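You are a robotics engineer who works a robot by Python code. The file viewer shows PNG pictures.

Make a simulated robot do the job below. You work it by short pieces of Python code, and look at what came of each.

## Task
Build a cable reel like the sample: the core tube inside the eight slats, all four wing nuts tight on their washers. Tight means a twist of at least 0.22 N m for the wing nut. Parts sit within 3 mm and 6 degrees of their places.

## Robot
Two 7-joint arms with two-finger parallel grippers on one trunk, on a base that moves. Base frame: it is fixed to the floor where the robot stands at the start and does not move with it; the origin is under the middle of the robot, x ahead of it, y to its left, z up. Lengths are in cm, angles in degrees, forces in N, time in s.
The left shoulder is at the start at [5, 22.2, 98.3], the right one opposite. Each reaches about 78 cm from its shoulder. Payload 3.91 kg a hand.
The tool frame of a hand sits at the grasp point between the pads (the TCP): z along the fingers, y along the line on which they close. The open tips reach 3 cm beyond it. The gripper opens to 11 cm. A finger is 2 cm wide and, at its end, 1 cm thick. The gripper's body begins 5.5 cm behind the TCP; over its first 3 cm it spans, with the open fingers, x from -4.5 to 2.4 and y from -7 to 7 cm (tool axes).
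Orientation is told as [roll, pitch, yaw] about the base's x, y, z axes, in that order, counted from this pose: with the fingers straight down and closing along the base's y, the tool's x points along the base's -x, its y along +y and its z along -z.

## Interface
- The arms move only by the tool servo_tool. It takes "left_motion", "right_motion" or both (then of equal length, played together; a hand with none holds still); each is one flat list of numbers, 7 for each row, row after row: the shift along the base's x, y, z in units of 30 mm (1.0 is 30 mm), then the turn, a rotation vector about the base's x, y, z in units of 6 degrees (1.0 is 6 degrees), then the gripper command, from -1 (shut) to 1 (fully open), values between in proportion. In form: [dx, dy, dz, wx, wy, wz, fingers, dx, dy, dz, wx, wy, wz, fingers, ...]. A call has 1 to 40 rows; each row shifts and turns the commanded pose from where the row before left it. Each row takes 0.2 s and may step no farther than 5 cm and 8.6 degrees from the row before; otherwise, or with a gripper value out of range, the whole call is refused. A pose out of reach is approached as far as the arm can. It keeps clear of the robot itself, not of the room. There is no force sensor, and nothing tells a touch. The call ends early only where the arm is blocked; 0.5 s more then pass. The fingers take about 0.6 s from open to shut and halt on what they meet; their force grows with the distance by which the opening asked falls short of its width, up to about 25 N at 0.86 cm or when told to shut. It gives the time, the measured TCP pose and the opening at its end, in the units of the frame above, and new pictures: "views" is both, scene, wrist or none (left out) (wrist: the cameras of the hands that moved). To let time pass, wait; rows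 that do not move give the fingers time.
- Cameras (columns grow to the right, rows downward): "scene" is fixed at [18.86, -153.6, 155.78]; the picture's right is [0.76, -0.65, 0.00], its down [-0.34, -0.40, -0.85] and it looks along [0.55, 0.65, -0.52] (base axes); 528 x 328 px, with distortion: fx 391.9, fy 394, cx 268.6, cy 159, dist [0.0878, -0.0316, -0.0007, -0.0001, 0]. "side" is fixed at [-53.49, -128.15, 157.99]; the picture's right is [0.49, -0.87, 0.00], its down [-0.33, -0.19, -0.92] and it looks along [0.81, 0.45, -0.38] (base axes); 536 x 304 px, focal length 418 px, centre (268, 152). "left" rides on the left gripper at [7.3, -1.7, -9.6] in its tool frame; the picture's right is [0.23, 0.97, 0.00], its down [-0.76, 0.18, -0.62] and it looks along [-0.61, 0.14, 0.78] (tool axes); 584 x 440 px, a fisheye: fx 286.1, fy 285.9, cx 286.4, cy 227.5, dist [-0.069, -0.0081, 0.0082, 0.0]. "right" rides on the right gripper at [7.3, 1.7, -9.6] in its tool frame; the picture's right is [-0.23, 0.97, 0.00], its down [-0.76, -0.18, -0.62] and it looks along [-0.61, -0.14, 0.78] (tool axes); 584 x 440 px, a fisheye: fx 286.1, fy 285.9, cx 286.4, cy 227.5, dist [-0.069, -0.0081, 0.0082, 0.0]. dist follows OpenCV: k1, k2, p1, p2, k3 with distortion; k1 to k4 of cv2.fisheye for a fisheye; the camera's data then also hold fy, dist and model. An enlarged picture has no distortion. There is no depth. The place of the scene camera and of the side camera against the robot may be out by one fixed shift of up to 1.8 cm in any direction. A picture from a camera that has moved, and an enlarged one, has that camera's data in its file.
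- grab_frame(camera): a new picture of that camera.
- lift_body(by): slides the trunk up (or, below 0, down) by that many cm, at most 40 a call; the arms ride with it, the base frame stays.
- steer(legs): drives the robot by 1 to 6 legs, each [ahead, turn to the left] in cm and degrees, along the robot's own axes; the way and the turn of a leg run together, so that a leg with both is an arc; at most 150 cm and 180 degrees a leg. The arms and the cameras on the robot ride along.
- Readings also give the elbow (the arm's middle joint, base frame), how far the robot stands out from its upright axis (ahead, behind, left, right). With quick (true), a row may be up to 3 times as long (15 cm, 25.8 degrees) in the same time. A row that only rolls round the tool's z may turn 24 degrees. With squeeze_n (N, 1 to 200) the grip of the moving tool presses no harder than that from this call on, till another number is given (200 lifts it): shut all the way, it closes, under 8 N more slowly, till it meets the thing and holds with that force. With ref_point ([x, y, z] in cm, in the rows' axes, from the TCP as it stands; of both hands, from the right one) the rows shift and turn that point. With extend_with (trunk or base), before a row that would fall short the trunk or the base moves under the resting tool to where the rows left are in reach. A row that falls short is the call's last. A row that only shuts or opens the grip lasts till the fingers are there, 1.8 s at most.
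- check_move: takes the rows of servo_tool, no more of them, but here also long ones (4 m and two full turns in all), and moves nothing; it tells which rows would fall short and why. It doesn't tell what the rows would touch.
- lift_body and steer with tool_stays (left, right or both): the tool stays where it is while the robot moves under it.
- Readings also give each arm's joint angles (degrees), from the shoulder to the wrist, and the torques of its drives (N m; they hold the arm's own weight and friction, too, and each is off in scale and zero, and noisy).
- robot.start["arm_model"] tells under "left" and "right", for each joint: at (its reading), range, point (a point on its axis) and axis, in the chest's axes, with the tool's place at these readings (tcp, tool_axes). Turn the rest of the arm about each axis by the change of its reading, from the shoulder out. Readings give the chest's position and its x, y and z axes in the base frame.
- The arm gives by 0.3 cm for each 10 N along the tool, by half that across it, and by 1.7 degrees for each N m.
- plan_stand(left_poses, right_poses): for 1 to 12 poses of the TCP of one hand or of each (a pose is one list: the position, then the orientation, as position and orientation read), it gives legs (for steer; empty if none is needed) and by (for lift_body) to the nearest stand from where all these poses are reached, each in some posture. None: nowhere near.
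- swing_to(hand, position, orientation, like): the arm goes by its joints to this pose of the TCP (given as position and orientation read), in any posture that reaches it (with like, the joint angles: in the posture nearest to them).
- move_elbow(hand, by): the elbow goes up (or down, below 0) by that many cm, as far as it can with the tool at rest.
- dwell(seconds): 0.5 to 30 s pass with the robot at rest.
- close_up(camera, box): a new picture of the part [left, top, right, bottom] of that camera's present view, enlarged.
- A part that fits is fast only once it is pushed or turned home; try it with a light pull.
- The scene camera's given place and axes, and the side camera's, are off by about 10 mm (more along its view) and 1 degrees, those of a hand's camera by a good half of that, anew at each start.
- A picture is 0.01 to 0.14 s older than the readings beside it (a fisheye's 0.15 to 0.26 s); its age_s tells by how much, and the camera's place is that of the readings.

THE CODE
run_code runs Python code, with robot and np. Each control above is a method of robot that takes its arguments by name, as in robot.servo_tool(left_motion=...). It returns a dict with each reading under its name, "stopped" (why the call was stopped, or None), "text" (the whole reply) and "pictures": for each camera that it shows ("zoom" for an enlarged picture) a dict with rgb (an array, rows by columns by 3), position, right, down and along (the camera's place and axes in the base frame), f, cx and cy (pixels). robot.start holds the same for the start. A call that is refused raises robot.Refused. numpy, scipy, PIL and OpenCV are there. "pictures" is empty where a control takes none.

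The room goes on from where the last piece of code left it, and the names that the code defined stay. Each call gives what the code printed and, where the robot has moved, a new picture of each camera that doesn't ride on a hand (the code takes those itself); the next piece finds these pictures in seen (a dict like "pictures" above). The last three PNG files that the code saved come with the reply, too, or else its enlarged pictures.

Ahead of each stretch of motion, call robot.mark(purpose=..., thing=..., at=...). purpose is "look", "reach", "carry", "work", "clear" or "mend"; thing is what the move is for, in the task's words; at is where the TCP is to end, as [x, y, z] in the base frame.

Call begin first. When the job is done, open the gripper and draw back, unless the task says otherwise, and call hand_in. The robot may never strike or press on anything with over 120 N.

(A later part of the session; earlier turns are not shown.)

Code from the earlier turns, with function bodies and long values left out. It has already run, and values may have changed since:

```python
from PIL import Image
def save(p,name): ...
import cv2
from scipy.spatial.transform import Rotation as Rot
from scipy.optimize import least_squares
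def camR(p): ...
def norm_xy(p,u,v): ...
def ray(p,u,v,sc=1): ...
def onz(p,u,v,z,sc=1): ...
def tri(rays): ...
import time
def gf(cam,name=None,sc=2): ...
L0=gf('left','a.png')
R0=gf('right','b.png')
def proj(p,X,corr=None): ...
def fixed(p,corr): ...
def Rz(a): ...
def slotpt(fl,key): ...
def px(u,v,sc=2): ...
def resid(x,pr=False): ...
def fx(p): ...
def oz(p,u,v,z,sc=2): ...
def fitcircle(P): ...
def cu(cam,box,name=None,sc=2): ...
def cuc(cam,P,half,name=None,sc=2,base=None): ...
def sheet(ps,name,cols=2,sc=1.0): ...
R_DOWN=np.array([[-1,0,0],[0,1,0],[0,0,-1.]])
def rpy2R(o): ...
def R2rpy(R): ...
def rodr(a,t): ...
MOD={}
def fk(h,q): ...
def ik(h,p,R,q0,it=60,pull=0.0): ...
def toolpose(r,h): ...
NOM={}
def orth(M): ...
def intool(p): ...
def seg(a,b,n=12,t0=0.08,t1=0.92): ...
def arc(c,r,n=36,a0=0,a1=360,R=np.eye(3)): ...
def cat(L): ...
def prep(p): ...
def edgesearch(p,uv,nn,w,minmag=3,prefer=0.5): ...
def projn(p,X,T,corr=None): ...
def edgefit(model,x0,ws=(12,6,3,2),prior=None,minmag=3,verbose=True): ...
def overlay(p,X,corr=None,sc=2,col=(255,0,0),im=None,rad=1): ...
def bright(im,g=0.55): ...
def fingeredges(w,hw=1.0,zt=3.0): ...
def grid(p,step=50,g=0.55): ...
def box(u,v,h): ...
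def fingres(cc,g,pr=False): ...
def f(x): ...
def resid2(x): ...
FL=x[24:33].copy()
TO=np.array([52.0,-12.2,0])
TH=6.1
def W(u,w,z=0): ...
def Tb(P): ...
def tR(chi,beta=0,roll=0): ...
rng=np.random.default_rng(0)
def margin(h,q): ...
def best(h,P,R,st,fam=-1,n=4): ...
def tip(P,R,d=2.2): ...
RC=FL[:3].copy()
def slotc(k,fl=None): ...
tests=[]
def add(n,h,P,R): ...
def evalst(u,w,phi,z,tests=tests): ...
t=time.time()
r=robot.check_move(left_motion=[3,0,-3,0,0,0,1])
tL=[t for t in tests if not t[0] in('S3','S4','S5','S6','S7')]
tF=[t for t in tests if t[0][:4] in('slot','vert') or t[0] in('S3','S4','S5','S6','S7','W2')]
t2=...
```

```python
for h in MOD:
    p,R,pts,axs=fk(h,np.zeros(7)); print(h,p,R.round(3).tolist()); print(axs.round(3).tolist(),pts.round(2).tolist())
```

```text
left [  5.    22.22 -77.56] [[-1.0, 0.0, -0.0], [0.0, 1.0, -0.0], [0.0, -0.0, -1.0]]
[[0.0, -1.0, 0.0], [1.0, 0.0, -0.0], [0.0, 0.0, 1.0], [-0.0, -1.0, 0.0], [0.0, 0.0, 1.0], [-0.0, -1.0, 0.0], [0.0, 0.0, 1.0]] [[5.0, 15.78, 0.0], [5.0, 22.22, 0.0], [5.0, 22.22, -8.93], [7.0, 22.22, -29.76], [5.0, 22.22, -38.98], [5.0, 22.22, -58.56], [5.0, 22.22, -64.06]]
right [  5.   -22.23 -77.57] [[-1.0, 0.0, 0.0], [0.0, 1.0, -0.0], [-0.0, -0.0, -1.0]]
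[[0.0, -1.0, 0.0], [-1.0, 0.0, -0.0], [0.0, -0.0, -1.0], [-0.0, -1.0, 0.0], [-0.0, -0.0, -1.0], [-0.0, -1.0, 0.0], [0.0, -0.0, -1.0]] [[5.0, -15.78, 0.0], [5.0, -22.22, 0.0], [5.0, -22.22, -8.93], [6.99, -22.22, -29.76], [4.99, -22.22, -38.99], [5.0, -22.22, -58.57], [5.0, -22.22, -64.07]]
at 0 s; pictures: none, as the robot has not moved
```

```python
import warnings; warnings.filterwarnings('ignore')
RNG=MOD['left']['rng']; MIR=np.diag([1,-1,1.])
_q4=np.linspace(7.9,150,600); _v=np.array([2,0,-29.76])+Rot.from_euler('y',-_q4[:,None],degrees=True).apply([-2,0,-28.8]); _d=np.linalg.norm(_v,axis=1)
def aik(h,P,R,st,n=90):
    """all postures: returns q (N,7), margin, elbow world, wrist world"""
    Rs=Rz(st[3]); p=Rs.T@(np.array(P,float)-st[:3]); Rr=Rs.T@R
    if h=='right': p=MIR@p; Rr=MIR@Rr@MIR
    S=np.array([5,22.22,0]); v=p-19*Rr[:,2]-S; d=np.linalg.norm(v)
    if d>_d[0] or d<_d[-1]: return None
    q4=np.interp(-d,-_d,_q4); R4=Rot.from_euler('y',-q4,degrees=True); v0=np.array([2,0,-29.76])+R4.apply([-2,0,-28.8])
    Ra=Rot.align_vectors([v/d],[v0/np.linalg.norm(v0)])[0]
    RS=Rot.from_rotvec(np.linspace(0,2*np.pi,n,endpoint=False)[:,None]*v/d)*Ra
    e=RS.as_euler('YXZ',degrees=True); wr=((RS*R4).inv()*Rot.from_matrix(Rr@R_DOWN.T)).as_euler('ZYZ',degrees=True)
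    wrap=lambda a:(a+180)%360-180
    sh=[np.c_[-e[:,0],e[:,1],e[:,2]],np.c_[wrap(180-e[:,0]),wrap(180-e[:,1]),wrap(e[:,2]+180)]]
    ws=[np.c_[wr[:,0],-wr[:,1],wr[:,2]],np.c_[wrap(wr[:,0]+180),wr[:,1],wrap(wr[:,2]+180)]]
    Q=np.concatenate([np.c_[s,np.full(n,q4),w] for s in sh for w in ws])
    m=np.minimum(Q-RNG[:,0],RNG[:,1]-Q); m[:,3]=np.minimum(m[:,3],q4-6); m=m.min(1)
    el=np.tile(RS.apply([2,0,-29.76])+S,(4,1)); w=v+S
    if h=='right': el=el@MIR; w=MIR@w
    return Q,m,el@Rs.T+st[:3],Rs@w+st[:3]
def best(h,P,R,st,fam=-1,maxel=3):
    o=aik(h,P,R,st)
    if o is None: return None
    Q,m,el,w=o; ok=(m>0)&(Q[:,1]<95)&(el[:,2]<st[2]+maxel)
    if fam: ok&=np.sign(Q[:,5])==fam
    if not ok.any(): return None
    i=np.argmax(np.where(ok,m,-1)); return m[i],Q[i],np.array([el[i]]*4)
o=best('right',robot.start['right_position'],R_DOWN,np.array([0,0,98.3,0]),1,50); print(o)
def opt(name,h,alts): return (name,[(h,tip(P,R),R) for P,R in alts])
tubeP=lambda s:W(43.5,-20.5+s,81.8)
req=[opt('tube','left',[(tubeP(4),tR(96,b)) for b in(0,20,45)]+[(tubeP(4),tR(276,-b)) for b in(0,20,45)]),
opt('S1','left',[(W(42.6,-6,80.5),tR(96,b)) for b in(0,20,45)]),
opt('S2','left',[(W(51,-17.8,80.5),tR(183,b)) for b in(0,20,45)]),
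opt('reelL','left',[(slotc(k)+[0,0,9.5],tR(c,0)) for k in(6,) for c in(96,186)]),
opt('reelR0','right',[(slotc(0)+[0,0,9.5],tR(276,0))]),opt('reelR2','right',[(slotc(2)+[0,0,9.5],tR(186,0))]),
opt('S3','right',[([86.4,-51.3,80.5],tR(262,b)) for b in(0,20)]),opt('S4','right',[([90.8,-64.7,80.5],tR(262,b)) for b in(0,20)]),
opt('S7','right',[([71,-92.3,80.5],tR(187,b)) for b in(0,20)]),
opt('plate','left',[([108.3,-36.4,80.3],tR(c,b)) for c in(122,212) for b in(0,15)]),opt('W1','left',[([109.9,-10,80.3],tR(170,b)) for b in(0,15)]),
opt('N2','left',[([105,-13.7,80.5],tR(195,b)) for b in(0,25)])]
def score(st):
    out=[]
    for n,al in req:
        ms=[best(h,P,R,st) for h,P,R in al]; out.append(max([-1]+[o[0] for o in ms if o]))
    return np.array(out)
print([n for n,_ in req])
for u,w,phi in[(-19,-14,-15),(-19,-8,-25),(-19,-2,-25),(-16,-8,-20),(-16,-2,-30),(-18,6,-35),(-13,13,-45),(-8,17,-50),(-3,19,-60),(3,19,-65),(8,19,-80)]:
    for z in(110,118):
        print((u,w,phi,z),score(np.r_[W(u,w,z),phi+TH]).round().astype(int))
```

```text
(np.float64(2.0372307524077478), array([165.32, -20.96, 116.67,  91.58,  22.8 ,  99.81, 121.07]), array([[ 13.07, -13.24, 125.57],
       [ 13.07, -13.24, 125.57],
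       [ 13.07, -13.24, 125.57],
       [ 13.07, -13.24, 125.57]]))
['tube', 'S1', 'S2', 'reelL', 'reelR0', 'reelR2', 'S3', 'S4', 'S7', 'plate', 'W1', 'N2']
(-19, -14, -15, 110) [47 49 42 26 21 12 48 29 56 -1 -1 42]
(-19, -14, -15, 118) [33 47 36 31 21 12 52 -1 50 -1 -1 28]
(-19, -8, -25, 110) [57 54 47 26 19 13 34 -1 -1 -1 -1 48]
(-19, -8, -25, 118) [47 57 42 34 19 13 24 -1 -1 -1 -1 41]
(-19, -2, -25, 110) [51 57 35 26 28 23 25 -1 -1 -1 -1 40]
(-19, -2, -25, 118) [38 53 26 32 28 24 -1 -1 -1 -1 -1 24]
(-16, -8, -20, 110) [60 55 42 27 28 19 46 11 33 -1  9 47]
(-16, -8, -20, 118) [51 58 36 34 28 19 49 -1 13 -1 -1 46]
(-16, -2, -30, 110) [64 59 46 27 26 20 31 -1 -1 -1 33 45]
(-16, -2, -30, 118) [59 63 41 35 26 20 13 -1 -1 -1 13 52]
(-18, 6, -35, 110) [58 64 36 25 27 27 -1 -1 -1 -1 -1 44]
(-18, 6, -35, 118) [46 62 20 30 27 27 -1 -1 -1 -1 -1 30]
(-13, 13, -45, 110) [65 55 41 27 28 26 -1 -1 -1 -1 44 42]
(-13, 13, -45, 118) [63 61 34 27 29 31 -1 -1 -1 -1 33 48]
(-8, 17, -50, 110) [55 45 39 22 27 25 -1 -1 -1 -1 46 39]
(-8, 17, -50, 118) [65 53 36 21 34 33 -1 -1 -1 -1 52 44]
(-3, 19, -60, 110) [52 39 40 26 26 25 -1 -1 -1 -1 44 39]
(-3, 19, -60, 118) [58 45 46 26 31 31 -1 -1 -1 -1 52 47]
(3, 19, -65, 110) [39 31 40 24 27 21 -1 -1 -1 36 40 40]
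(3, 19, -65, 118) [45 37 46 24 35 22 -1 -1 -1 20 49 47]
(8, 19, -80, 110) [35 13 40 27 28 23 -1 -1 -1 49 31 28]
(8, 19, -80, 118) [41 21 46 35 28 24 -1 -1 -1 55 38 34]
at 0 s; pictures: none, as the robot has not moved
```

```python
def show(n,h,P,R,st,fams=(-1,1)):
    s='%-14s %-5s'%(n,h)
    for f_ in fams:
        o=best(h,P,R,st,f_); s+=' | '+('no' if o is None else '%2d %s el %s'%(o[0],o[1].round().astype(int),Tb(o[2][3]).round().astype(int)))
    print(s)
ST=np.r_[W(-18.5,-13,112),-16+TH]
for n,h,P,R in t2: show(n,h,P,R,ST)
for k in(1,3,5,7):
    for h in('left','right'):
        for a in(35,55):
            R=tR(6+45*k,a); 
            if best(h,tip(slotc(k)+[0,0,9],R),R,ST,0): show('slot%d low %d'%(k,a),h,tip(slotc(k)+[0,0,9],R),R,ST)
```

```text
tube pickA     left  | 48 [ 58  29 -54  54  97 -66 -67] el [19 13 99] | 48 [ 58  29 -54  54 -83  66 113] el [19 13 99]
tube pickB     left  | 48 [ 58  29 -54  54  97 -66 113] el [19 13 99] | 48 [ 58  29 -54  54 -83  66 -67] el [19 13 99]
tube place 51  left  | no | no
tube place 231 left  | no | no
tube place 141 left  | no | no
S1 A           left  | 48 [ 58  46 -64  59 115 -65 -78] el [ 16  21 101] | 52 [ 63  47 -75  59 -57  62  99] el [ 17  21 103]
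S1 B           left  | 48 [ 58  46 -64  59 115 -65 102] el [ 16  21 101] | 52 [ 63  47 -75  59 -57  62 -81] el [ 17  21 103]
S1 v           left  | 41 [  86   26 -105   56   96  -74  -44] el [ 22  10 109] | 36 [  88   25 -109   56  -80   72  136] el [ 22  10 110]
S2 A           left  | 42 [ 72  20 -92  65  32 -59  79] el [ 21   7 103] | 28 [  85   17 -116   65 -135   51  -89] el [ 22   6 108]
S2 v           left  | no | no
slot1 up       left  | 35 [ 66  58 -74 108 120 -76 104] el [ 15  26 106] | 35 [ 66  58 -74 108 -60  76 -76] el [ 15  26 106]
slot1 low      left  | 35 [ 66  58 -74 108 120 -76 -76] el [ 15  26 106] | 35 [ 66  58 -74 108 -60  76 104] el [ 15  26 106]
slot1 up       right | no | no
slot1 low      right | no | no
slot3 up       left  | no | no
slot3 low      left  | no | no
slot3 up       right | no | no
slot3 low      right | no | no
slot5 up       left  | no | no
slot5 low      left  | no | no
slot5 up       right | no | no
slot5 low      right | no | no
slot7 up       left  |  6 [  97   -3 -118   62  132 -109   30] el [ 20  -4 115] |  6 [  97   -3 -118   62  -48  109 -150] el [ 20  -4 115]
slot7 low      left  |  6 [  97   -3 -118   62  132 -109 -150] el [ 20  -4 115] |  6 [  97   -3 -118   62  -48  109   30] el [ 20  -4 115]
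slot7 up       right | 29 [ 86  13 -98  73 134 -84  83] el [  7 -48 110] | 34 [  91   12 -105   73  -39   80 -101] el [  7 -48 112]
slot7 low      right | 29 [ 86  13 -98  73 134 -84 -97] el [  7 -48 110] | 34 [  91   12 -105   73  -39   80   79] el [  7 -48 112]
vert 186       left  | 29 [ 97  33 -98 114  93 -84  96] el [ 21  14 115] | 29 [ 97  33 -98 114 -87  84 -84] el [ 21  14 115]
vert 96        left  | 29 [ 97  33 -98 114  93 -84   6] el [ 21  14 115] | no
vert 276       left  | no | 29 [ 97  33 -98 114 -87  84   6] el [ 21  14 115]
vert 186       right | 21 [ 88  -1 -89  87  88 -91  72] el [  9 -41 111] | 21 [  88   -1  -89   87  -92   91 -108] el [  9 -41 111]
vert 96        right | 11 [  78   -2  -77   87   77 -102  161] el [  9 -41 106] | 21 [ 88  -1 -89  87 -92  91 -18] el [  9 -41 111]
vert 276       right | 21 [ 88  -1 -89  87  88 -91 -18] el [  9 -41 111] | 11 [  78   -2  -77   87 -103  102  161] el [  9 -41 106]
S3             right | 41 [  87   23 -106   66   94  -73  -50] el [  4 -53 110] | 41 [  87   23 -106   66  -86   73  130] el [  4 -53 110]
S4             right | 23 [ 69  15 -41  30  43 -91 -87] el [  5 -50 103] | 23 [  69   15  -41   30 -137   91   93] el [  5 -50 103]
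S5             right | 27 [ 53  68 -68 116  73 -85  40] el [-17 -65 105] | 27 [  53   68  -68  116 -107   85 -140] el [-17 -65 105]
S6             right | 41 [  84   53 -101   81   89  -74   10] el [ -8 -63 110] |  7 [ 50 -16  47  81 135 107 119] el [  4 -36  94]
S7             right | 27 [ 63  52 -49  34  65 -87 -40] el [ -9 -62 104] | 27 [  63   52  -49   34 -115   87  140] el [ -9 -62 104]
N2             left  | no | no
N2 t           left  | 46 [ 63  26 -58  53  50 -67  22] el [ 20  11 101] | 22 [  86   28 -112   53  -91   47 -149] el [ 22  11 110]
W2             right | 23 [ 79   0 -91  30  85 -80  10] el [  9 -42 106] |  3 [ 64 -19  17  30 156  94 169] el [  8 -34 102]
S2 B           left  | 42 [  72   19  -92   65   32  -59 -101] el [ 21   7 103] | 28 [  85   16 -116   65 -135   51   91] el [ 22   5 108]
tube v         left  | 40 [ 73  18 -73  47  85 -74 -50] el [ 21   6 104] | 40 [ 73  18 -73  47 -95  74 130] el [ 21   6 104]
slot1 low 35   left  | 31 [ 63  55 -66 113 108 -82 -66] el [ 15  25 104] | 31 [ 63  55 -66 113 -72  82 114] el [ 15  25 104]
slot1 low 55   left  | 36 [ 58  57 -68 103 127 -78 -83] el [ 14  26 103] | 41 [ 69  59 -82 103 -47  74  93] el [ 15  26 106]
slot5 low 35   left  | no |  4 [  96   -8 -103  112  -89  110    0] el [ 19  -7 115]
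slot5 low 35   right |  0 [  15    4  -42  144   25 -114    1] el [-11 -39  84] |  0 [  20   10  -45  144 -150  111 -172] el [-10 -42  85]
slot7 low 35   left  | 11 [  96    5 -108   74  122 -103 -143] el [ 21  -1 115] | 11 [  96    5 -108   74  -58  103   37] el [ 21  -1 115]
slot7 low 55   left  |  1 [  99  -15 -141   48  152 -114 -164] el [ 17  -9 115] |  1 [  99  -15 -141   48  -28  114   16] el [ 17  -9 115]
slot7 low 35   right | 35 [  91   13 -101   80  129  -79  -91] el [  7 -48 112] | 36 [  91   13 -101   80  -51   79   89] el [  7 -48 112]
slot7 low 55   right | 24 [  81   12  -95   65  139  -90 -102] el [  7 -48 107] | 31 [  92    9 -114   65  -23   84   69] el [  8 -47 112]
at 0 s; pictures: none, as the robot has not moved
```

```python
LOG=[]; STATE={'r':robot.start}
def rec(r):
    STATE['r']=r; LOG.append({k:v for k,v in r.items() if k not in('pictures',)})
    if r.get('stopped'): print('STOPPED:',r['stopped'])
    return r
def stat():
    r=STATE['r']
    for h in('left','right'): print(h,r[h+'_position'],r[h+'_orientation'],'w',r[h+'_width'],'q',np.round(r[h+'_joint angles']).astype(int),'el',Tb(r[h+'_elbow']).round())
    print('t',r['clock'],'base',r['robot x, y, heading'],'chest',r['chest position'],'out',r['stands out'])
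robot.mark(purpose='reach',thing='core tube',at=[97,-24,83])
r=rec(robot.lift_body(by=14)); stat(); print(r['text'])
Q2=cu('left',[200,0,420,110],'b.png',1.6)
Q4=cu('right',[300,0,500,90],'a.png',1.6)
```

```text
left [27.67, -3.16, 128.01] [0.0, 0.0, 0.1] w 10.98 q [135   4 -73  76 -47 115 -91] el [-22.  37. 134.]
right [28.22, -36.75, 127.29] [0.0, 0.0, 0.1] w 11.01 q [   9  132   24   92  -42  115 -161] el [-51. -26. 133.]
t 2.3 base [0.26, -0.19, -0.0] chest [0.06, -0.01, 112.25] out [33.2, 29.3, 29.3, 51.0]
clock: 2.3
left_position: [27.67, -3.16, 128.01]
left_orientation: [0.0, 0.0, 0.1]
left_width: 10.98
left_joint angles: [134.7, 4.0, -72.8, 75.6, -47.1, 115.1, -91.2]
left_joint torques: [6.88, 2.12, 5.59, -2.14, 0.13, 0.11, -0.01]
left_elbow: [25.94, 22.47, 133.73]
right_position: [28.22, -36.75, 127.29]
right_orientation: [0.0, 0.0, 0.1]
right_width: 11.01
right_joint angles: [8.7, 131.6, 24.5, 91.6, -42.3, 115.1, -160.9]
right_joint torques: [3.5, 7.89, 4.47, -3.61, 0.11, 0.12, -0.05]
right_elbow: [3.73, -43.77, 132.64]
trunk travel left (down, up): [-36.5, 11.7]
robot x, y, heading: [0.26, -0.19, -0.0]
stands out: [33.2, 29.3, 29.3, 51.0]
chest position: [0.06, -0.01, 112.25]
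chest axes: [[1.0, 0.0, -0.0001], [0.0, 1.0, 0.0], [0.0001, 0.0, 1.0]]
at 2 s; pictures: scene, side, b.png, a.png
```

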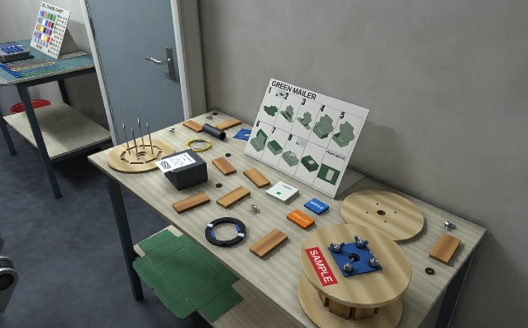

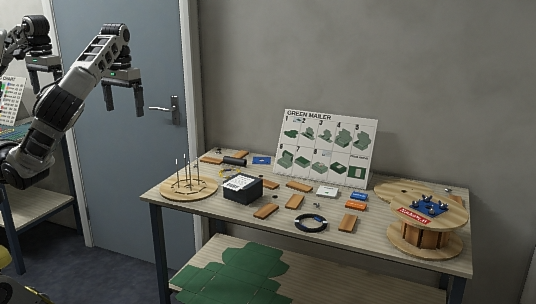

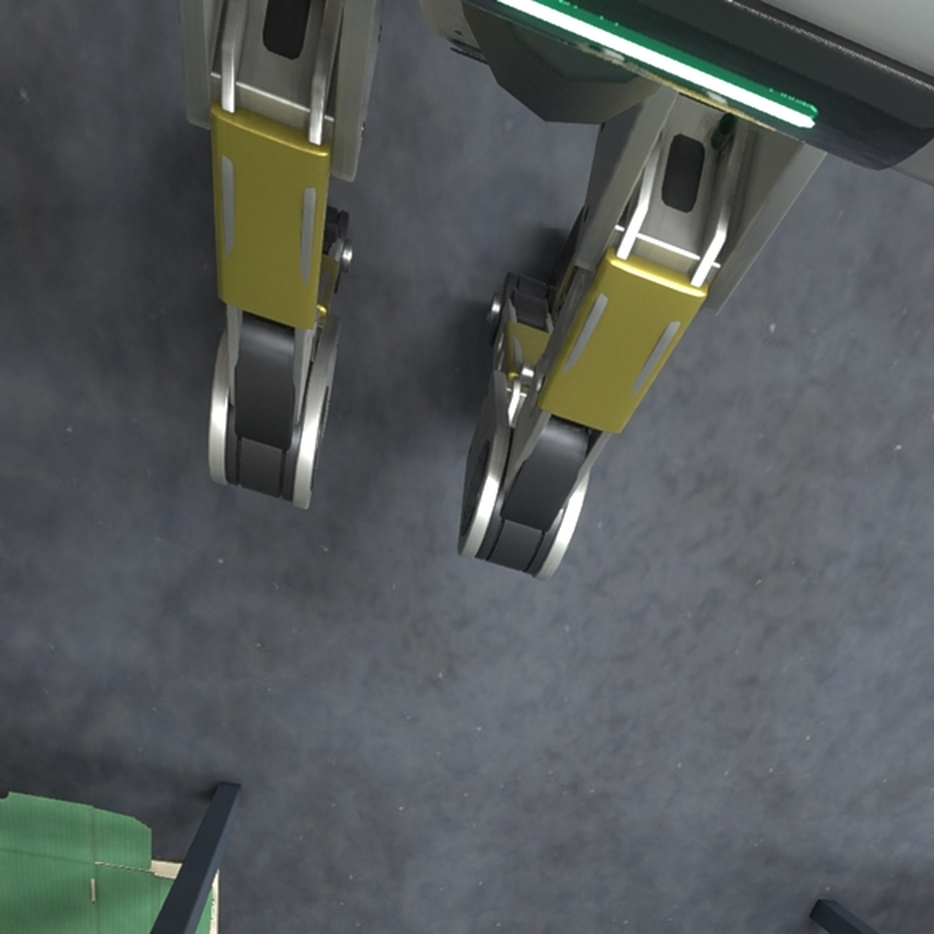

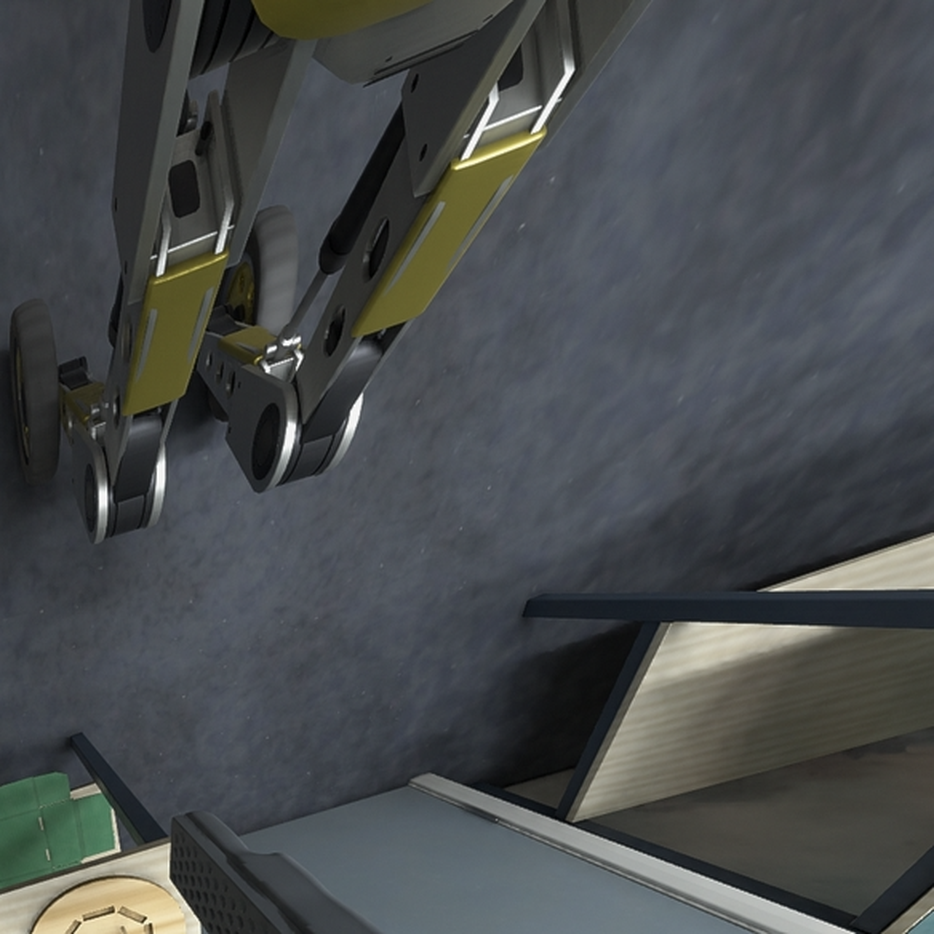

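```python
print(tri([ray(fx(Q2),260,493,1.6),ray(fx(Q4),125,533,1.6)]),tri([ray(fx(Q2),515,568,1.6),ray(fx(Q4),300,475,1.6)]))
print('cover top',tri([ray(fx(Q2),270,128,1.6),ray(fx(Q4),192,262,1.6)]),tri([ray(fx(Q2),658,270,1.6),ray(fx(Q4),497,148,1.6)]))
Q5=cu('side',[0,20,160,304],'c.png')
Q6=cu('left',[215,0,584,200],'b.png',1.6)
for z in(10,20,30): print(oz(Q4,35,485,z,1.6),oz(Q4,28,300,z,1.6))
L3=gf('left'); R3=gf('right'); 
for h,p in(('left',L3),('right',R3)):
    p['cam']=h; P,R=toolpose(r,h); print(h,R.T@(p['position']-P))
    q=np.array(r[h+'_joint angles']); print(fk(h,q)[0]+r['chest position'],P)
```

```text
(array([ 19.02, -11.64,  44.25]), [0.01, 0.01]) (array([18.64, 13.81, 42.06]), [0.21, 0.21])
cover top (array([  3.55, -11.7 ,  67.96]), [0.05, 0.05]) (array([ 3.3 , 12.33, 67.08]), [0.01, 0.01])
[  7.1  -19.79  10.  ] [-14.3  -17.82  10.  ]
[  8.26 -21.03  20.  ] [-11.44 -19.22  20.  ]
[  9.41 -22.27  30.  ] [ -8.59 -20.62  30.  ]
left [ 7.15 -1.5  -9.47]
[ 27.87  -3.08 128.07] [ 27.67  -3.16 128.01]
right [ 7.17  1.65 -9.48]
[ 28.27 -36.86 127.27] [ 28.22 -36.75 127.29]
at 2 s; pictures: c.png, b.png
```

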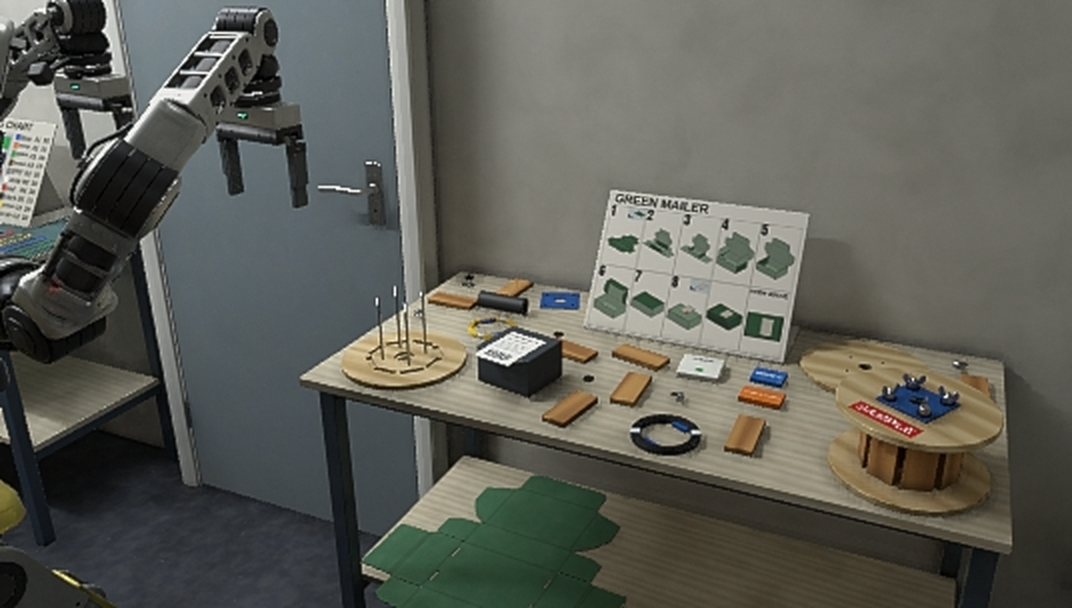

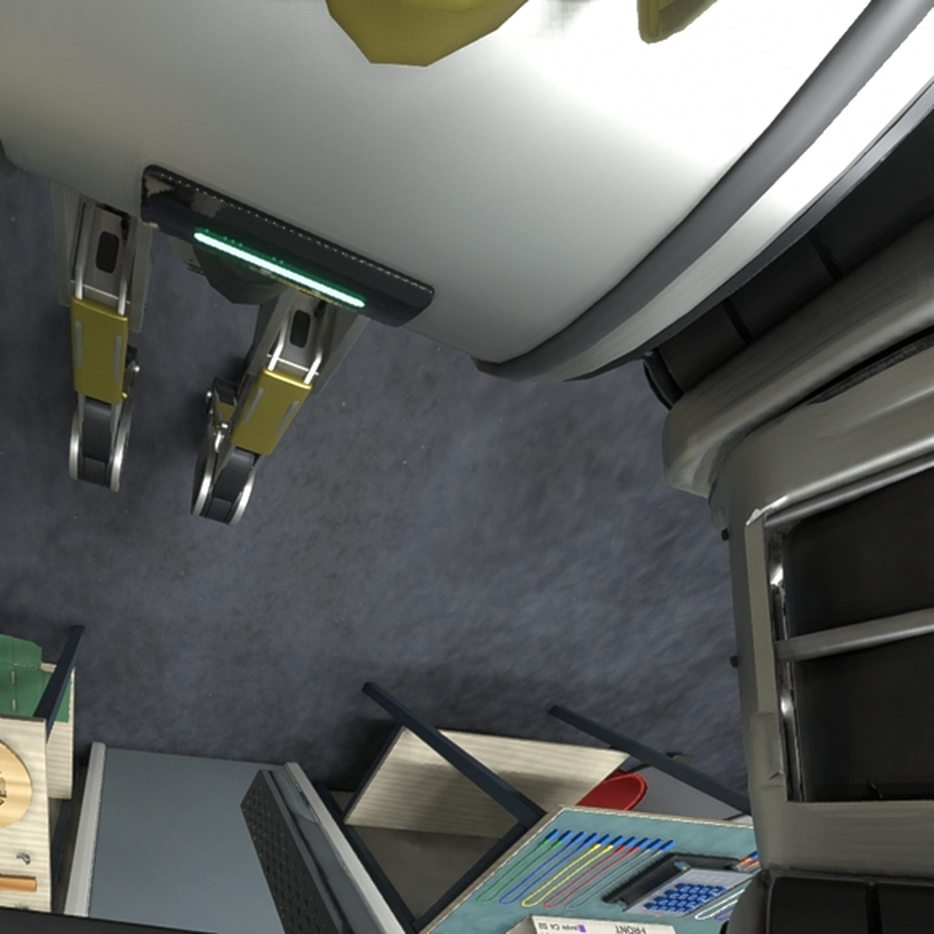

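```python
S1_=gf('side'); S1_['cam']='side'
print('card',Tb(tri([ray(fx(R0),483,317,2),ray(fx(L0),243,254,2)])[0]),Tb(tri([ray(fx(R0),690,259,2),ray(fx(L0),421,263,2)])[0]))
Q7=cu('left',[95,95,255,255],'a.png',1.6)
for z in(30,32): print(Tb(oz(R0,483,317,z)),Tb(oz(R0,690,259,z)),Tb(oz(R0,232,445,z)),Tb(oz(L0,472,287,z)))
print('leg',Tb(oz(L0,480,226,0)),Tb(oz(L0,494,228,0)),Tb(oz(R0,272,377,0)))
print([n for n,_ in req])
for u,w,phi in[(-18,-20,-16),(-18,-19,-22),(-16,-19,-20),(-19,-18,-25),(-17,-21,-10),(-15,4,-25),(-13,6,-32),(-12,9,-38)]:
    for z in(112,):
        print((u,w,phi,z),score(np.r_[W(u,w,z),phi+TH]).round().astype(int))
```

```text
card [  2.74 -49.88  26.38] [  4.11 -10.88  27.34]
[  2.08 -48.89  30.  ] [  3.29 -11.14  30.  ] [   7.04 -119.88   30.  ] [ 7.03 -0.87 30.  ]
[  1.32 -48.26  32.  ] [  2.51 -11.34  32.  ] [   6.18 -117.71   32.  ] [ 6.21 -0.61 32.  ]
leg [ 4.03 -3.86  0.  ] [ 4.3  -0.69  0.  ] [   5.79 -121.52    0.  ]
['tube', 'S1', 'S2', 'reelL', 'reelR0', 'reelR2', 'S3', 'S4', 'S7', 'plate', 'W1', 'N2']
(-18, -20, -16, 112) [51 50 54 17  9 -1 50 40 61 -1 -1 53]
(-18, -19, -22, 112) [53 52 55 13  4 -1 42 24 59 -1 -1 53]
(-16, -19, -20, 112) [55 52 53 12  8 -1 49 40 61 -1 26 51]
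(-19, -18, -25, 112) [54 51 55 14  1 -1 34 -1 58 -1 -1 52]
(-17, -21, -10, 112) [50 48 47 19 15  4 51 47 43 -1 -1 48]
(-15, 4, -25, 112) [50 64 22 19 30 29 34 -1 -1 -1 -1 36]
(-13, 6, -32, 112) [60 56 33 22 29 28 16 -1 -1 -1 34 44]
(-12, 9, -38, 112) [65 55 37 24 32 31 -1 -1 -1 -1 44 42]
at 2 s; pictures: a.png
```

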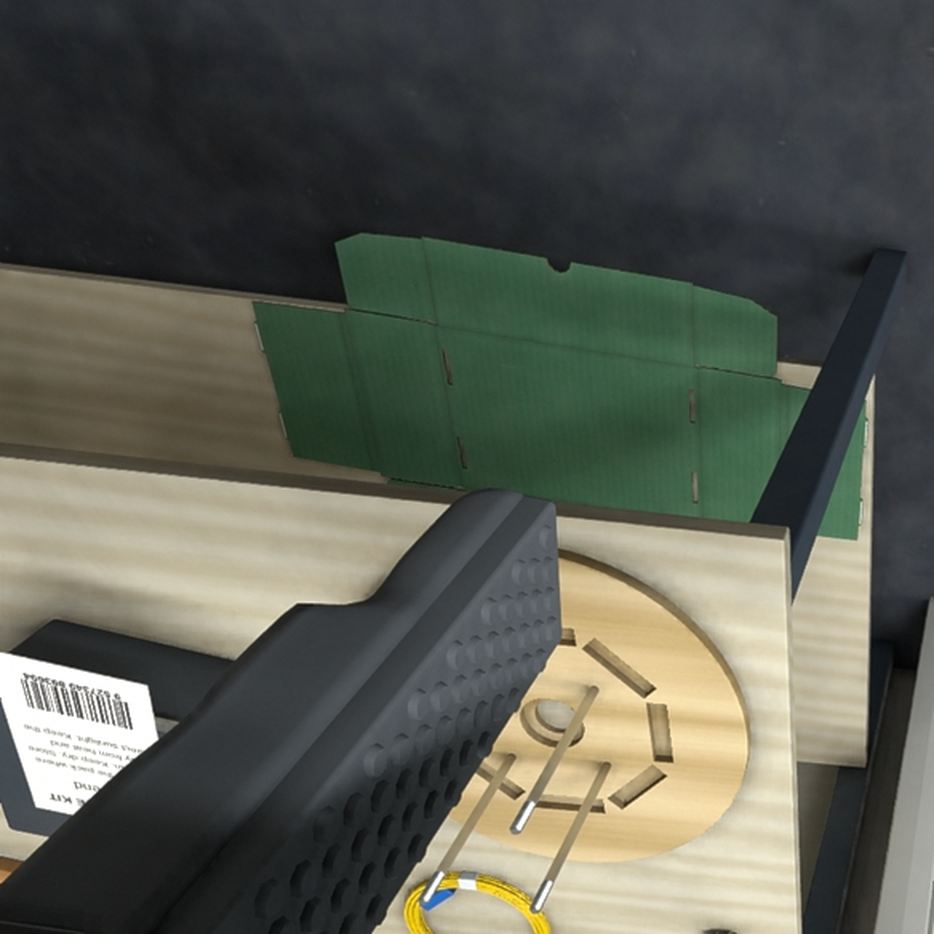

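```python
def slotscan(st):
    for h in('left','right'):
        s=[]
        for k in range(8):
            ms=[]
            for c in(90,270):
                R=tR(6+45*k+c,0); o=[best(h,tip(slotc(k)+[0,0,z],R),R,st,-1,8) for z in(9.5,14)]
                ms.append(-1 if None in o else int(min(a[0] for a in o)))
            s.append(ms)
        print('  ',h,s)
for u,w,phi,z in[(-18,-19,-12,112),(-18,-19,-12,118),(-18,-19,-12,123),(-19,-17,-8,115),(-20,-13,-12,113),(-20,-13,-12,120),(-26,-17,-12,115),(-20,-18,-5,113)]:
    st=np.r_[W(u,w,z),phi+TH]; print((u,w,phi,z),score(st).round().astype(int)); slotscan(st)
```

```text
(-18, -19, -12, 112) [47 49 46 22 16  5 51 44 61 -1 -1 45]
   left [[24, -1], [15, 15], [4, 4], [-1, -1], [1, 1], [11, 11], [21, 21], [27, 27]]
   right [[6, 15], [7, 7], [5, 5], [8, 8], [17, 6], [26, 26], [30, 30], [25, 25]]
(-18, -19, -12, 118) [39 48 41 23 16  6 55 41 66 -1 -1 35]
   left [[24, -1], [15, 15], [4, 4], [-1, -1], [1, 1], [11, 11], [22, 22], [27, 27]]
   right [[7, 15], [7, 7], [5, 5], [9, 9], [17, 6], [26, 26], [30, 30], [25, 25]]
(-18, -19, -12, 123) [27 38 36 26 16  6 52 30 63 -1 -1 19]
   left [[26, 0], [17, 17], [6, 6], [0, 0], [3, 3], [13, 13], [23, 23], [28, 28]]
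   right [[11, 15], [7, 7], [5, 5], [9, 9], [18, 6], [27, 27], [30, 30], [25, 25]]
(-19, -17, -8, 115) [23 39 31 31 24 14 53 44 56 -1 -1 17]
   left [[33, -1], [23, 23], [12, 12], [5, 5], [9, 9], [19, 19], [30, 30], [35, 33]]
   right [[5, 24], [16, 16], [13, 13], [16, 16], [25, 7], [24, 24], [31, 31], [27, 32]]
(-20, -13, -12, 113) [28 43 30 33 26 17 49 23 53 -1 -1 18]
   left [[33, -1], [26, 26], [14, 14], [9, 9], [14, 14], [25, 25], [33, 33], [34, 32]]
   right [[11, 25], [18, 18], [16, 16], [20, 20], [27, 0], [24, 24], [32, 32], [20, 34]]
(-20, -13, -12, 120) [-1 30 18 36 26 17 50 -1 43 -1 -1 -1]
   left [[37, -1], [26, 26], [15, 15], [9, 9], [14, 14], [25, 25], [35, 35], [38, 31]]
   right [[12, 25], [18, 18], [16, 16], [20, 20], [27, 0], [25, 25], [33, 33], [20, 34]]
(-26, -17, -12, 115) [-1 -1 -1 37 12  6 31 -1 53 -1 -1 -1]
   left [[36, 6], [35, 23], [22, 22], [15, 15], [5, 17], [27, 27], [36, 36], [37, 37]]
   right [[12, 12], [5, 5], [5, 5], [12, 12], [21, -1], [29, 29], [30, 30], [10, 23]]
(-20, -18, -5, 113) [-1 28 27 33 26 15 51 44 45 -1 -1 -1]
   left [[33, 0], [27, 27], [15, 15], [8, 8], [11, 11], [21, 21], [33, 33], [34, 34]]
   right [[4, 25], [17, 17], [14, 14], [18, 18], [26, 7], [25, 25], [32, 32], [27, 34]]
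at 2 s; pictures: none, as the robot has not moved
```

```python
def stand(r=None):
    r=r or STATE['r']; a=np.array(r['chest axes']); return np.r_[r['chest position'],np.degrees(np.arctan2(a[0][1],a[0][0]))]
def drive(st,legs,n=12):
    x,y,h=st[0],st[1],np.radians(st[3]); out=[]
    for d,a in legs:
        a=np.radians(a)
        for i in range(n):
            c=d/n*np.sinc(a/n/2/np.pi); x+=c*np.cos(h+a/n/2); y+=c*np.sin(h+a/n/2); h+=a/n; out.append((x,y,np.degrees(h)))
    return np.array(out)
def kneeclear(path):
    m=1e9
    for x,y,h in path:
        for ky in(-16.7,-12.5,-8.3,8.3,12.5,16.7):
            for kx in(12,19.4):
                p=Tb(np.array([x,y,0])+Rz(h)@[kx,ky,0])
                for lw in(-3,-119):
                    m=min(m,np.hypot(max(0,abs(p[0]-6)-2),max(0,abs(p[1]-lw)-2)))
    return m
ST=np.r_[W(-20.3,-16,112.2),-10+TH]
def f(x):
    e=drive(stand(),[(x[0],x[1]),(x[0],x[2]),(3,0)])[-1]; return e-[ST[0],ST[1],ST[3]]
x=least_squares(f,[22,-75,70]).x; legs=[[x[0],x[1]],[x[0],x[2]],[3,0]]; print(legs,kneeclear(drive(stand(),legs)))
PLr,RLr=W(24,3,104),tR(115,35); PRr,RRr=W(5,-38,103),tR(245,25)
show('L',"left",PLr,RLr,ST); show('R','right',PRr,RRr,ST)
def carry(P,R,s0,s1):
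    D=Rz(s1[3]-s0[3]); return D@(np.array(P)-s0[:3])+s1[:3],D@R
print(carry(PLr,RLr,ST,stand())[0],carry(PRr,RRr,ST,stand())[0])
# hand sweep during the drive
for P in(PLr,PRr):
    print([Tb(carry(P,RLr,ST,np.array([a,b,112.2,c]))[0])[:2].round().tolist() for a,b,c in drive(stand(),legs,3)])
```

```text
[[np.float64(23.51248723981001), np.float64(-87.26584736671448)], [np.float64(23.51248723981001), np.float64(83.36584736671448)], [3, 0]] 2.2948050245254086
L              left  | 26 [ 45  71 -22 117 102 -85 -20] el [  2  31 106] | 17 [106  81 -92 117 -67  69 154] el [  0  33 114]
R              right |  1 [  44   46  -12  143   97 -114    9] el [ -7 -62  98] |  1 [  44   46  -12  143  -83  114 -171] el [ -7 -62  98]
[ 40.39  26.39 104.05] [ 28.8  -17.28 103.05]
[[5.0, 13.0], [3.0, -16.0], [-13.0, -40.0], [6.0, -32.0], [18.0, -16.0], [21.0, 4.0], [22.0, 3.0], [23.0, 3.0], [24.0, 3.0]]
[[-30.0, -16.0], [-41.0, -24.0], [-56.0, -26.0], [-39.0, -40.0], [-18.0, -44.0], [2.0, -37.0], [3.0, -38.0], [4.0, -38.0], [5.0, -38.0]]
at 2 s; pictures: none, as the robot has not moved
```

```python
PRr,RRr=W(17,-43,102),tR(270,20)
show('R','right',PRr,RRr,ST)
def swing(h,P,R,like=None):
    kw=dict(hand=h,position=[float(v) for v in P],orientation=[float(v) for v in R2rpy(R)])
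    if like is not None: kw['like']=[float(v) for v in like]
    r=rec(robot.swing_to(**kw)); CMD[h]=[np.array(P,float),R.copy(),CMD[h][2]]; return r
CMD={h:[*toolpose(STATE['r'],h),1.0] for h in('left','right')}
ql=best('left',PLr,RLr,ST,-1,-5)[1]; qr=best('right',PRr,RRr,ST,-1,-5)[1]; print(ql,qr)
P,R=carry(PLr,RLr,ST,stand()); robot.mark(purpose='reach',thing='core tube',at=P.tolist()); swing('left',P,R,ql); print(P,R2rpy(R))
P,R=carry(PRr,RRr,ST,stand()); robot.mark(purpose='reach',thing='slats',at=P.tolist()); swing('right',P,R,qr); print(P,R2rpy(R)); stat()
```

```text
R              right | 29 [ 97  59 -84 107 111 -86 -44] el [ -7 -66 115] | 29 [ 97  59 -84 107 -69  86 136] el [ -7 -66 115]
[ 45.17  70.67 -22.   117.39 101.76 -85.35 -20.29] [  70.96   52.76  -50.18  107.39   99.81 -101.55  -39.64]
[ 40.39  26.39 104.05] [  0.  -35.  -61.1]
[ 41.33 -20.09 101.82] [  0.  -20.   93.9]
left [40.45, 26.41, 104.06] [-0.2, -35.1, -61.0] w 10.98 q [ 46  70 -22 117 102 -86 -20] el [-31.  66. 106.]
right [41.33, -19.96, 101.78] [-0.2, -20.2, 93.9] w 11.01 q [  71   53  -50  108  100 -101  -39] el [-32. -30. 107.]
t 12.7 base [0.26, -0.19, -0.0] chest [-0.09, 0.03, 112.03] out [48.5, 29.3, 57.1, 52.4]
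at 13 s; pictures: scene, side
```

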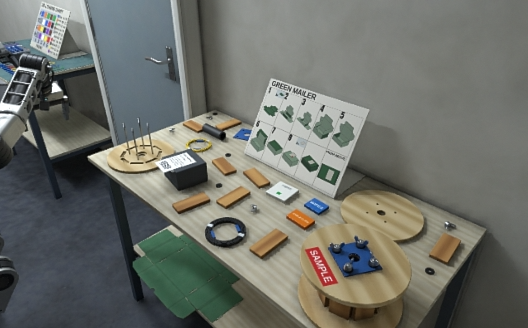

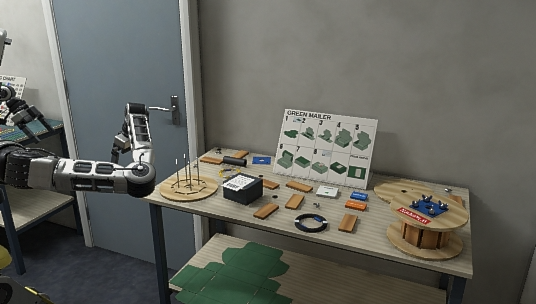

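```python
def gf(cam,name=None,sc=2):
    p=robot.grab_frame(camera=cam)['pictures'][cam]; p['cam']=cam
    if name:
        im=Image.fromarray(p['rgb']); im=im.resize((int(im.width*sc),int(im.height*sc)),Image.LANCZOS); im.save(name)
    return p
L4=gf('left','a.png',1.6); R4=gf('right','b.png',1.6)
for h,p in(('left',L4),('right',R4)):
    P,R=toolpose(STATE['r'],h); print(h,R.T@(p['position']-P),CMD[h][1].T@(p['position']-CMD[h][0]),np.degrees(Rot.from_matrix(camR(p).T@NOM[h][1]@R.T).as_rotvec()))
```

```text
left [ 7.29 -1.67 -9.77] [ 7.28 -1.6  -9.76] [ 0.22  0.02 -0.16]
right [ 7.45  1.71 -9.63] [ 7.37  1.74 -9.52] [-0.12 -0.09  0.01]
at 13 s; pictures: a.png, b.png
```

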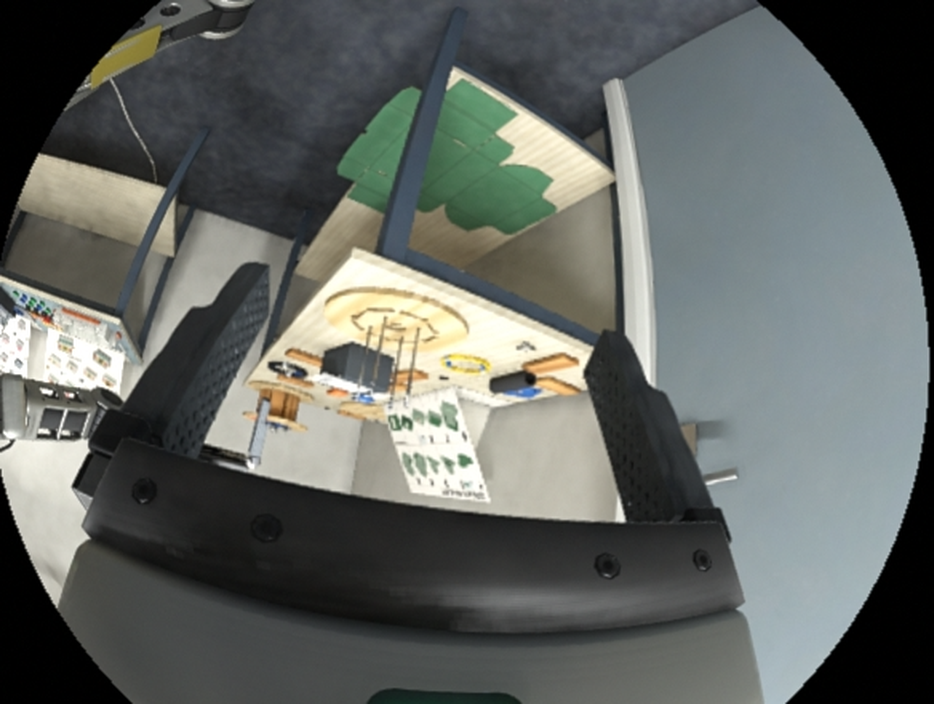

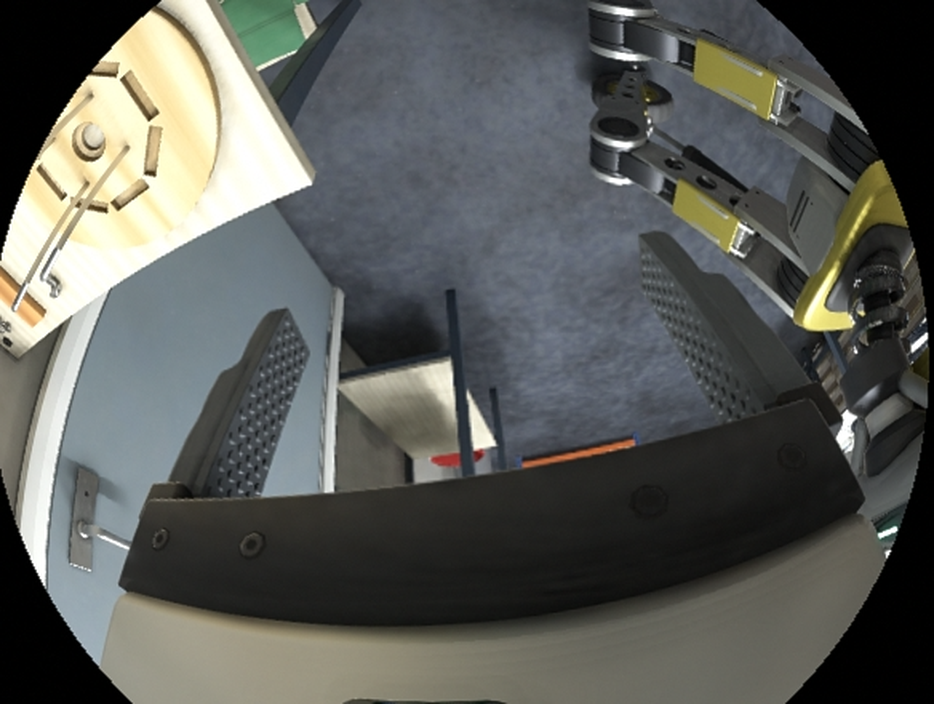

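```python
def steer(legs,**kw):
    s0=stand(); r=rec(robot.steer(legs=[[float(a),float(b)] for a,b in legs],**kw)); s1=stand()
    for h in CMD: CMD[h][0],CMD[h][1]=toolpose(r,h)
    print('stand',Tb(s1[:3]),round(s1[3]-TH,1)); return r
robot.mark(purpose='reach',thing='core tube',at=PLr.tolist())
r=steer(legs[:2]); stat(); print(r['text'][-300:])
```

```text
STOPPED: stopped in leg 2: the robot was blocked; the commanded pose is now the measured one
stand [-23.77 -15.06 112.12] -12.8
left [73.22, -8.11, 104.0] [-0.2, -35.1, -67.8] w 10.98 q [ 46  70 -22 117 102 -86 -20] el [  1.  30. 106.]
right [68.73, -54.41, 101.78] [0.2, -20.0, 87.1] w 11.01 q [  71   53  -50  108  100 -102  -39] el [-10. -64. 107.]
t 31.1 base [30.1, -29.84, -6.5] chest [29.96, -29.7, 112.12] out [48.5, 29.3, 57.1, 52.4]
 [-36.3, 12.0]
robot x, y, heading: [30.1, -29.84, -6.5]
stands out: [48.5, 29.3, 57.1, 52.4]
chest position: [29.96, -29.7, 112.12]
chest axes: [[0.9931, -0.1172, 0.0002], [0.1172, 0.9931, 0.0], [-0.0002, 0.0, 1.0]]
stopped in leg 2: the robot was blocked; the commanded pose is now the measured one
at 31 s; pictures: scene, side
```

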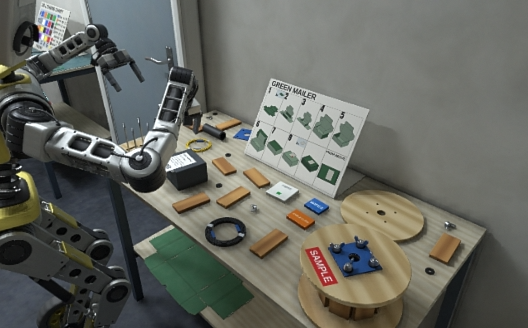

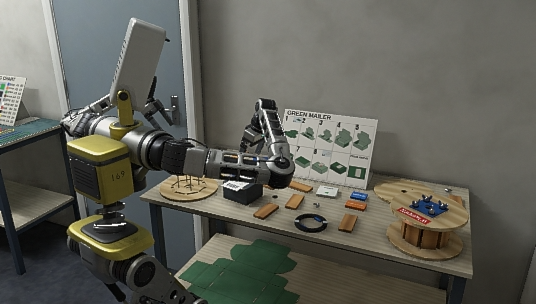

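```python
Z1=cu('scene',[0,170,200,328],'a.png')
Z2=cu('scene',[60,60,240,200],'b.png')
R5=gf('right','c.png',1.6)
print(r['text'])
```

```text
clock: 31.1
left_position: [73.22, -8.11, 104.0]
left_orientation: [-0.2, -35.1, -67.8]
left_width: 10.98
left_joint angles: [45.9, 70.2, -22.2, 117.0, 101.8, -86.0, -20.1]
left_joint torques: [5.72, 5.06, 7.26, 1.37, 0.19, 0.44, 0.04]
left_elbow: [49.76, 18.23, 106.03]
right_position: [68.73, -54.41, 101.78]
right_orientation: [0.2, -20.0, 87.1]
right_width: 11.01
right_joint angles: [70.9, 52.8, -50.2, 107.6, 99.9, -101.6, -39.3]
right_joint torques: [10.81, 1.75, 5.81, 0.58, 0.25, 0.26, 0.02]
right_elbow: [48.4, -76.83, 106.93]
trunk travel left (down, up): [-36.3, 12.0]
robot x, y, heading: [30.1, -29.84, -6.5]
stands out: [48.5, 29.3, 57.1, 52.4]
chest position: [29.96, -29.7, 112.12]
chest axes: [[0.9931, -0.1172, 0.0002], [0.1172, 0.9931, 0.0], [-0.0002, 0.0, 1.0]]
stopped in leg 2: the robot was blocked; the commanded pose is now the measured one
at 31 s; pictures: a.png, b.png, c.png
```

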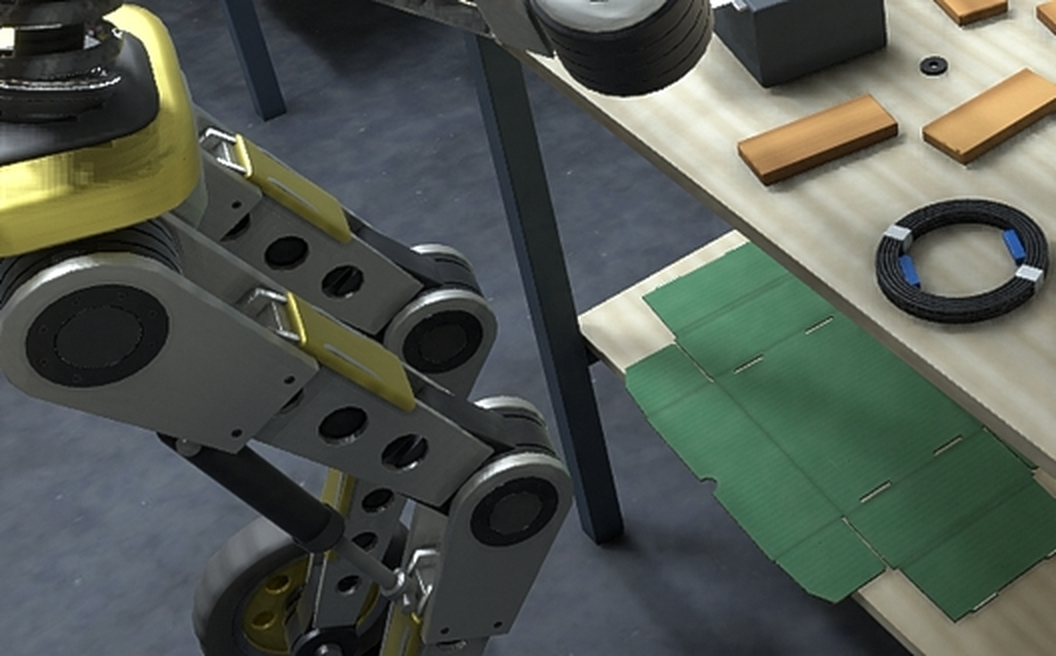

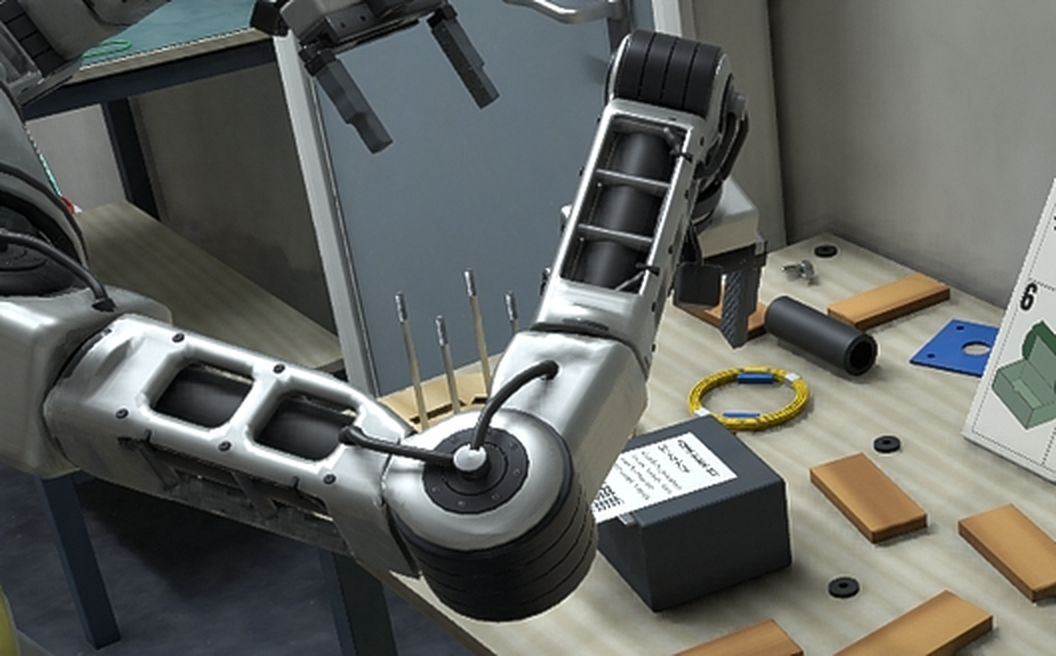

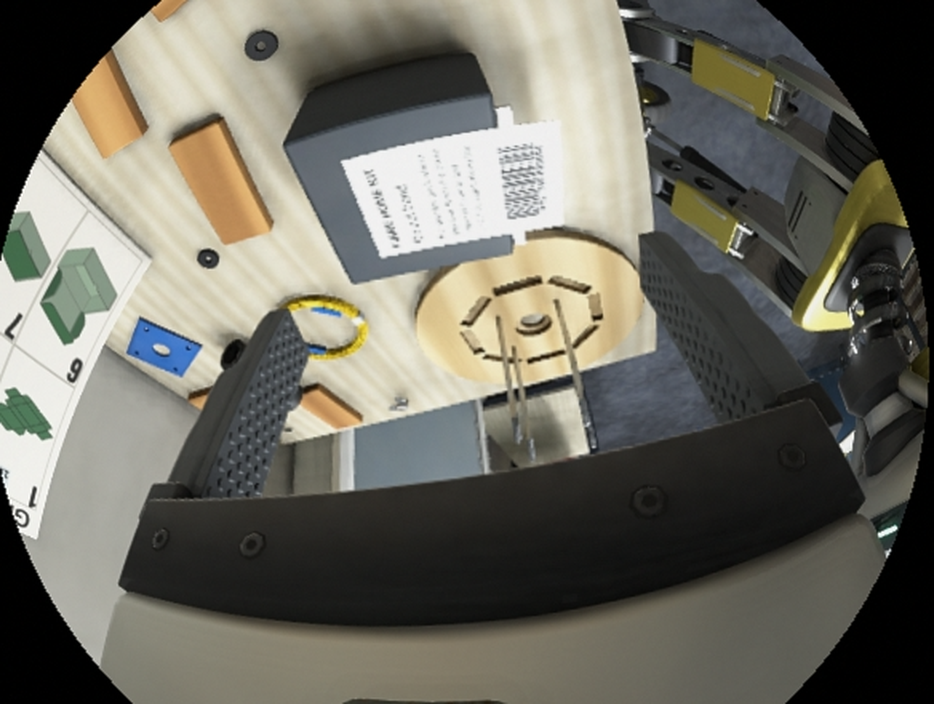

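```python
SC1=gf('scene'); SD1=gf('side')
a=robot.start['pictures']['scene']['rgb']; b=SC1['rgb']
d=np.abs(a.astype(int)-b).max(2).clip(0,60)*4
im=np.hstack([a[200:328,100:270],b[200:328,100:270],np.dstack([d]*3).astype(np.uint8)[200:328,100:270]])
Image.fromarray(cv2.resize(im,None,fx=2.4,fy=2.4,interpolation=cv2.INTER_CUBIC)).save('a.png')
Image.fromarray(cv2.resize(d.astype(np.uint8),None,fx=2,fy=2)).save('b.png')
print(Tb(oz(Z1,600,545,0)),Tb(oz(Z1,623,535,0)),Tb(oz(Z1,582,520,0)))
print('shelf',Tb(tri([ray(fx(L4),456,68,1.6),ray(fx(Z1),578,318,2)])[0]), 'card',Tb(tri([ray(fx(L4),363,133,1.6),ray(fx(Z1),712,484,2)])[0]))
p=robot.plan_stand(left_poses=[list(map(float,np.r_[tip(tubeP(4),tR(96,45)),R2rpy(tR(96,45))]))]); print(p['text'])
```

```text
[ 4.42 -4.12  0.  ] [ 7.   -4.76  0.  ] [4.86 0.56 0.  ]
shelf [ 8.62 -0.73 29.27] card [  3.4  -31.31  29.81]
legs: [[0.0, -63.4], [-16.77, 0.0], [0.0, 3.4]]
by: -10.0
at 31 s; pictures: scene, side, a.png, b.png
```

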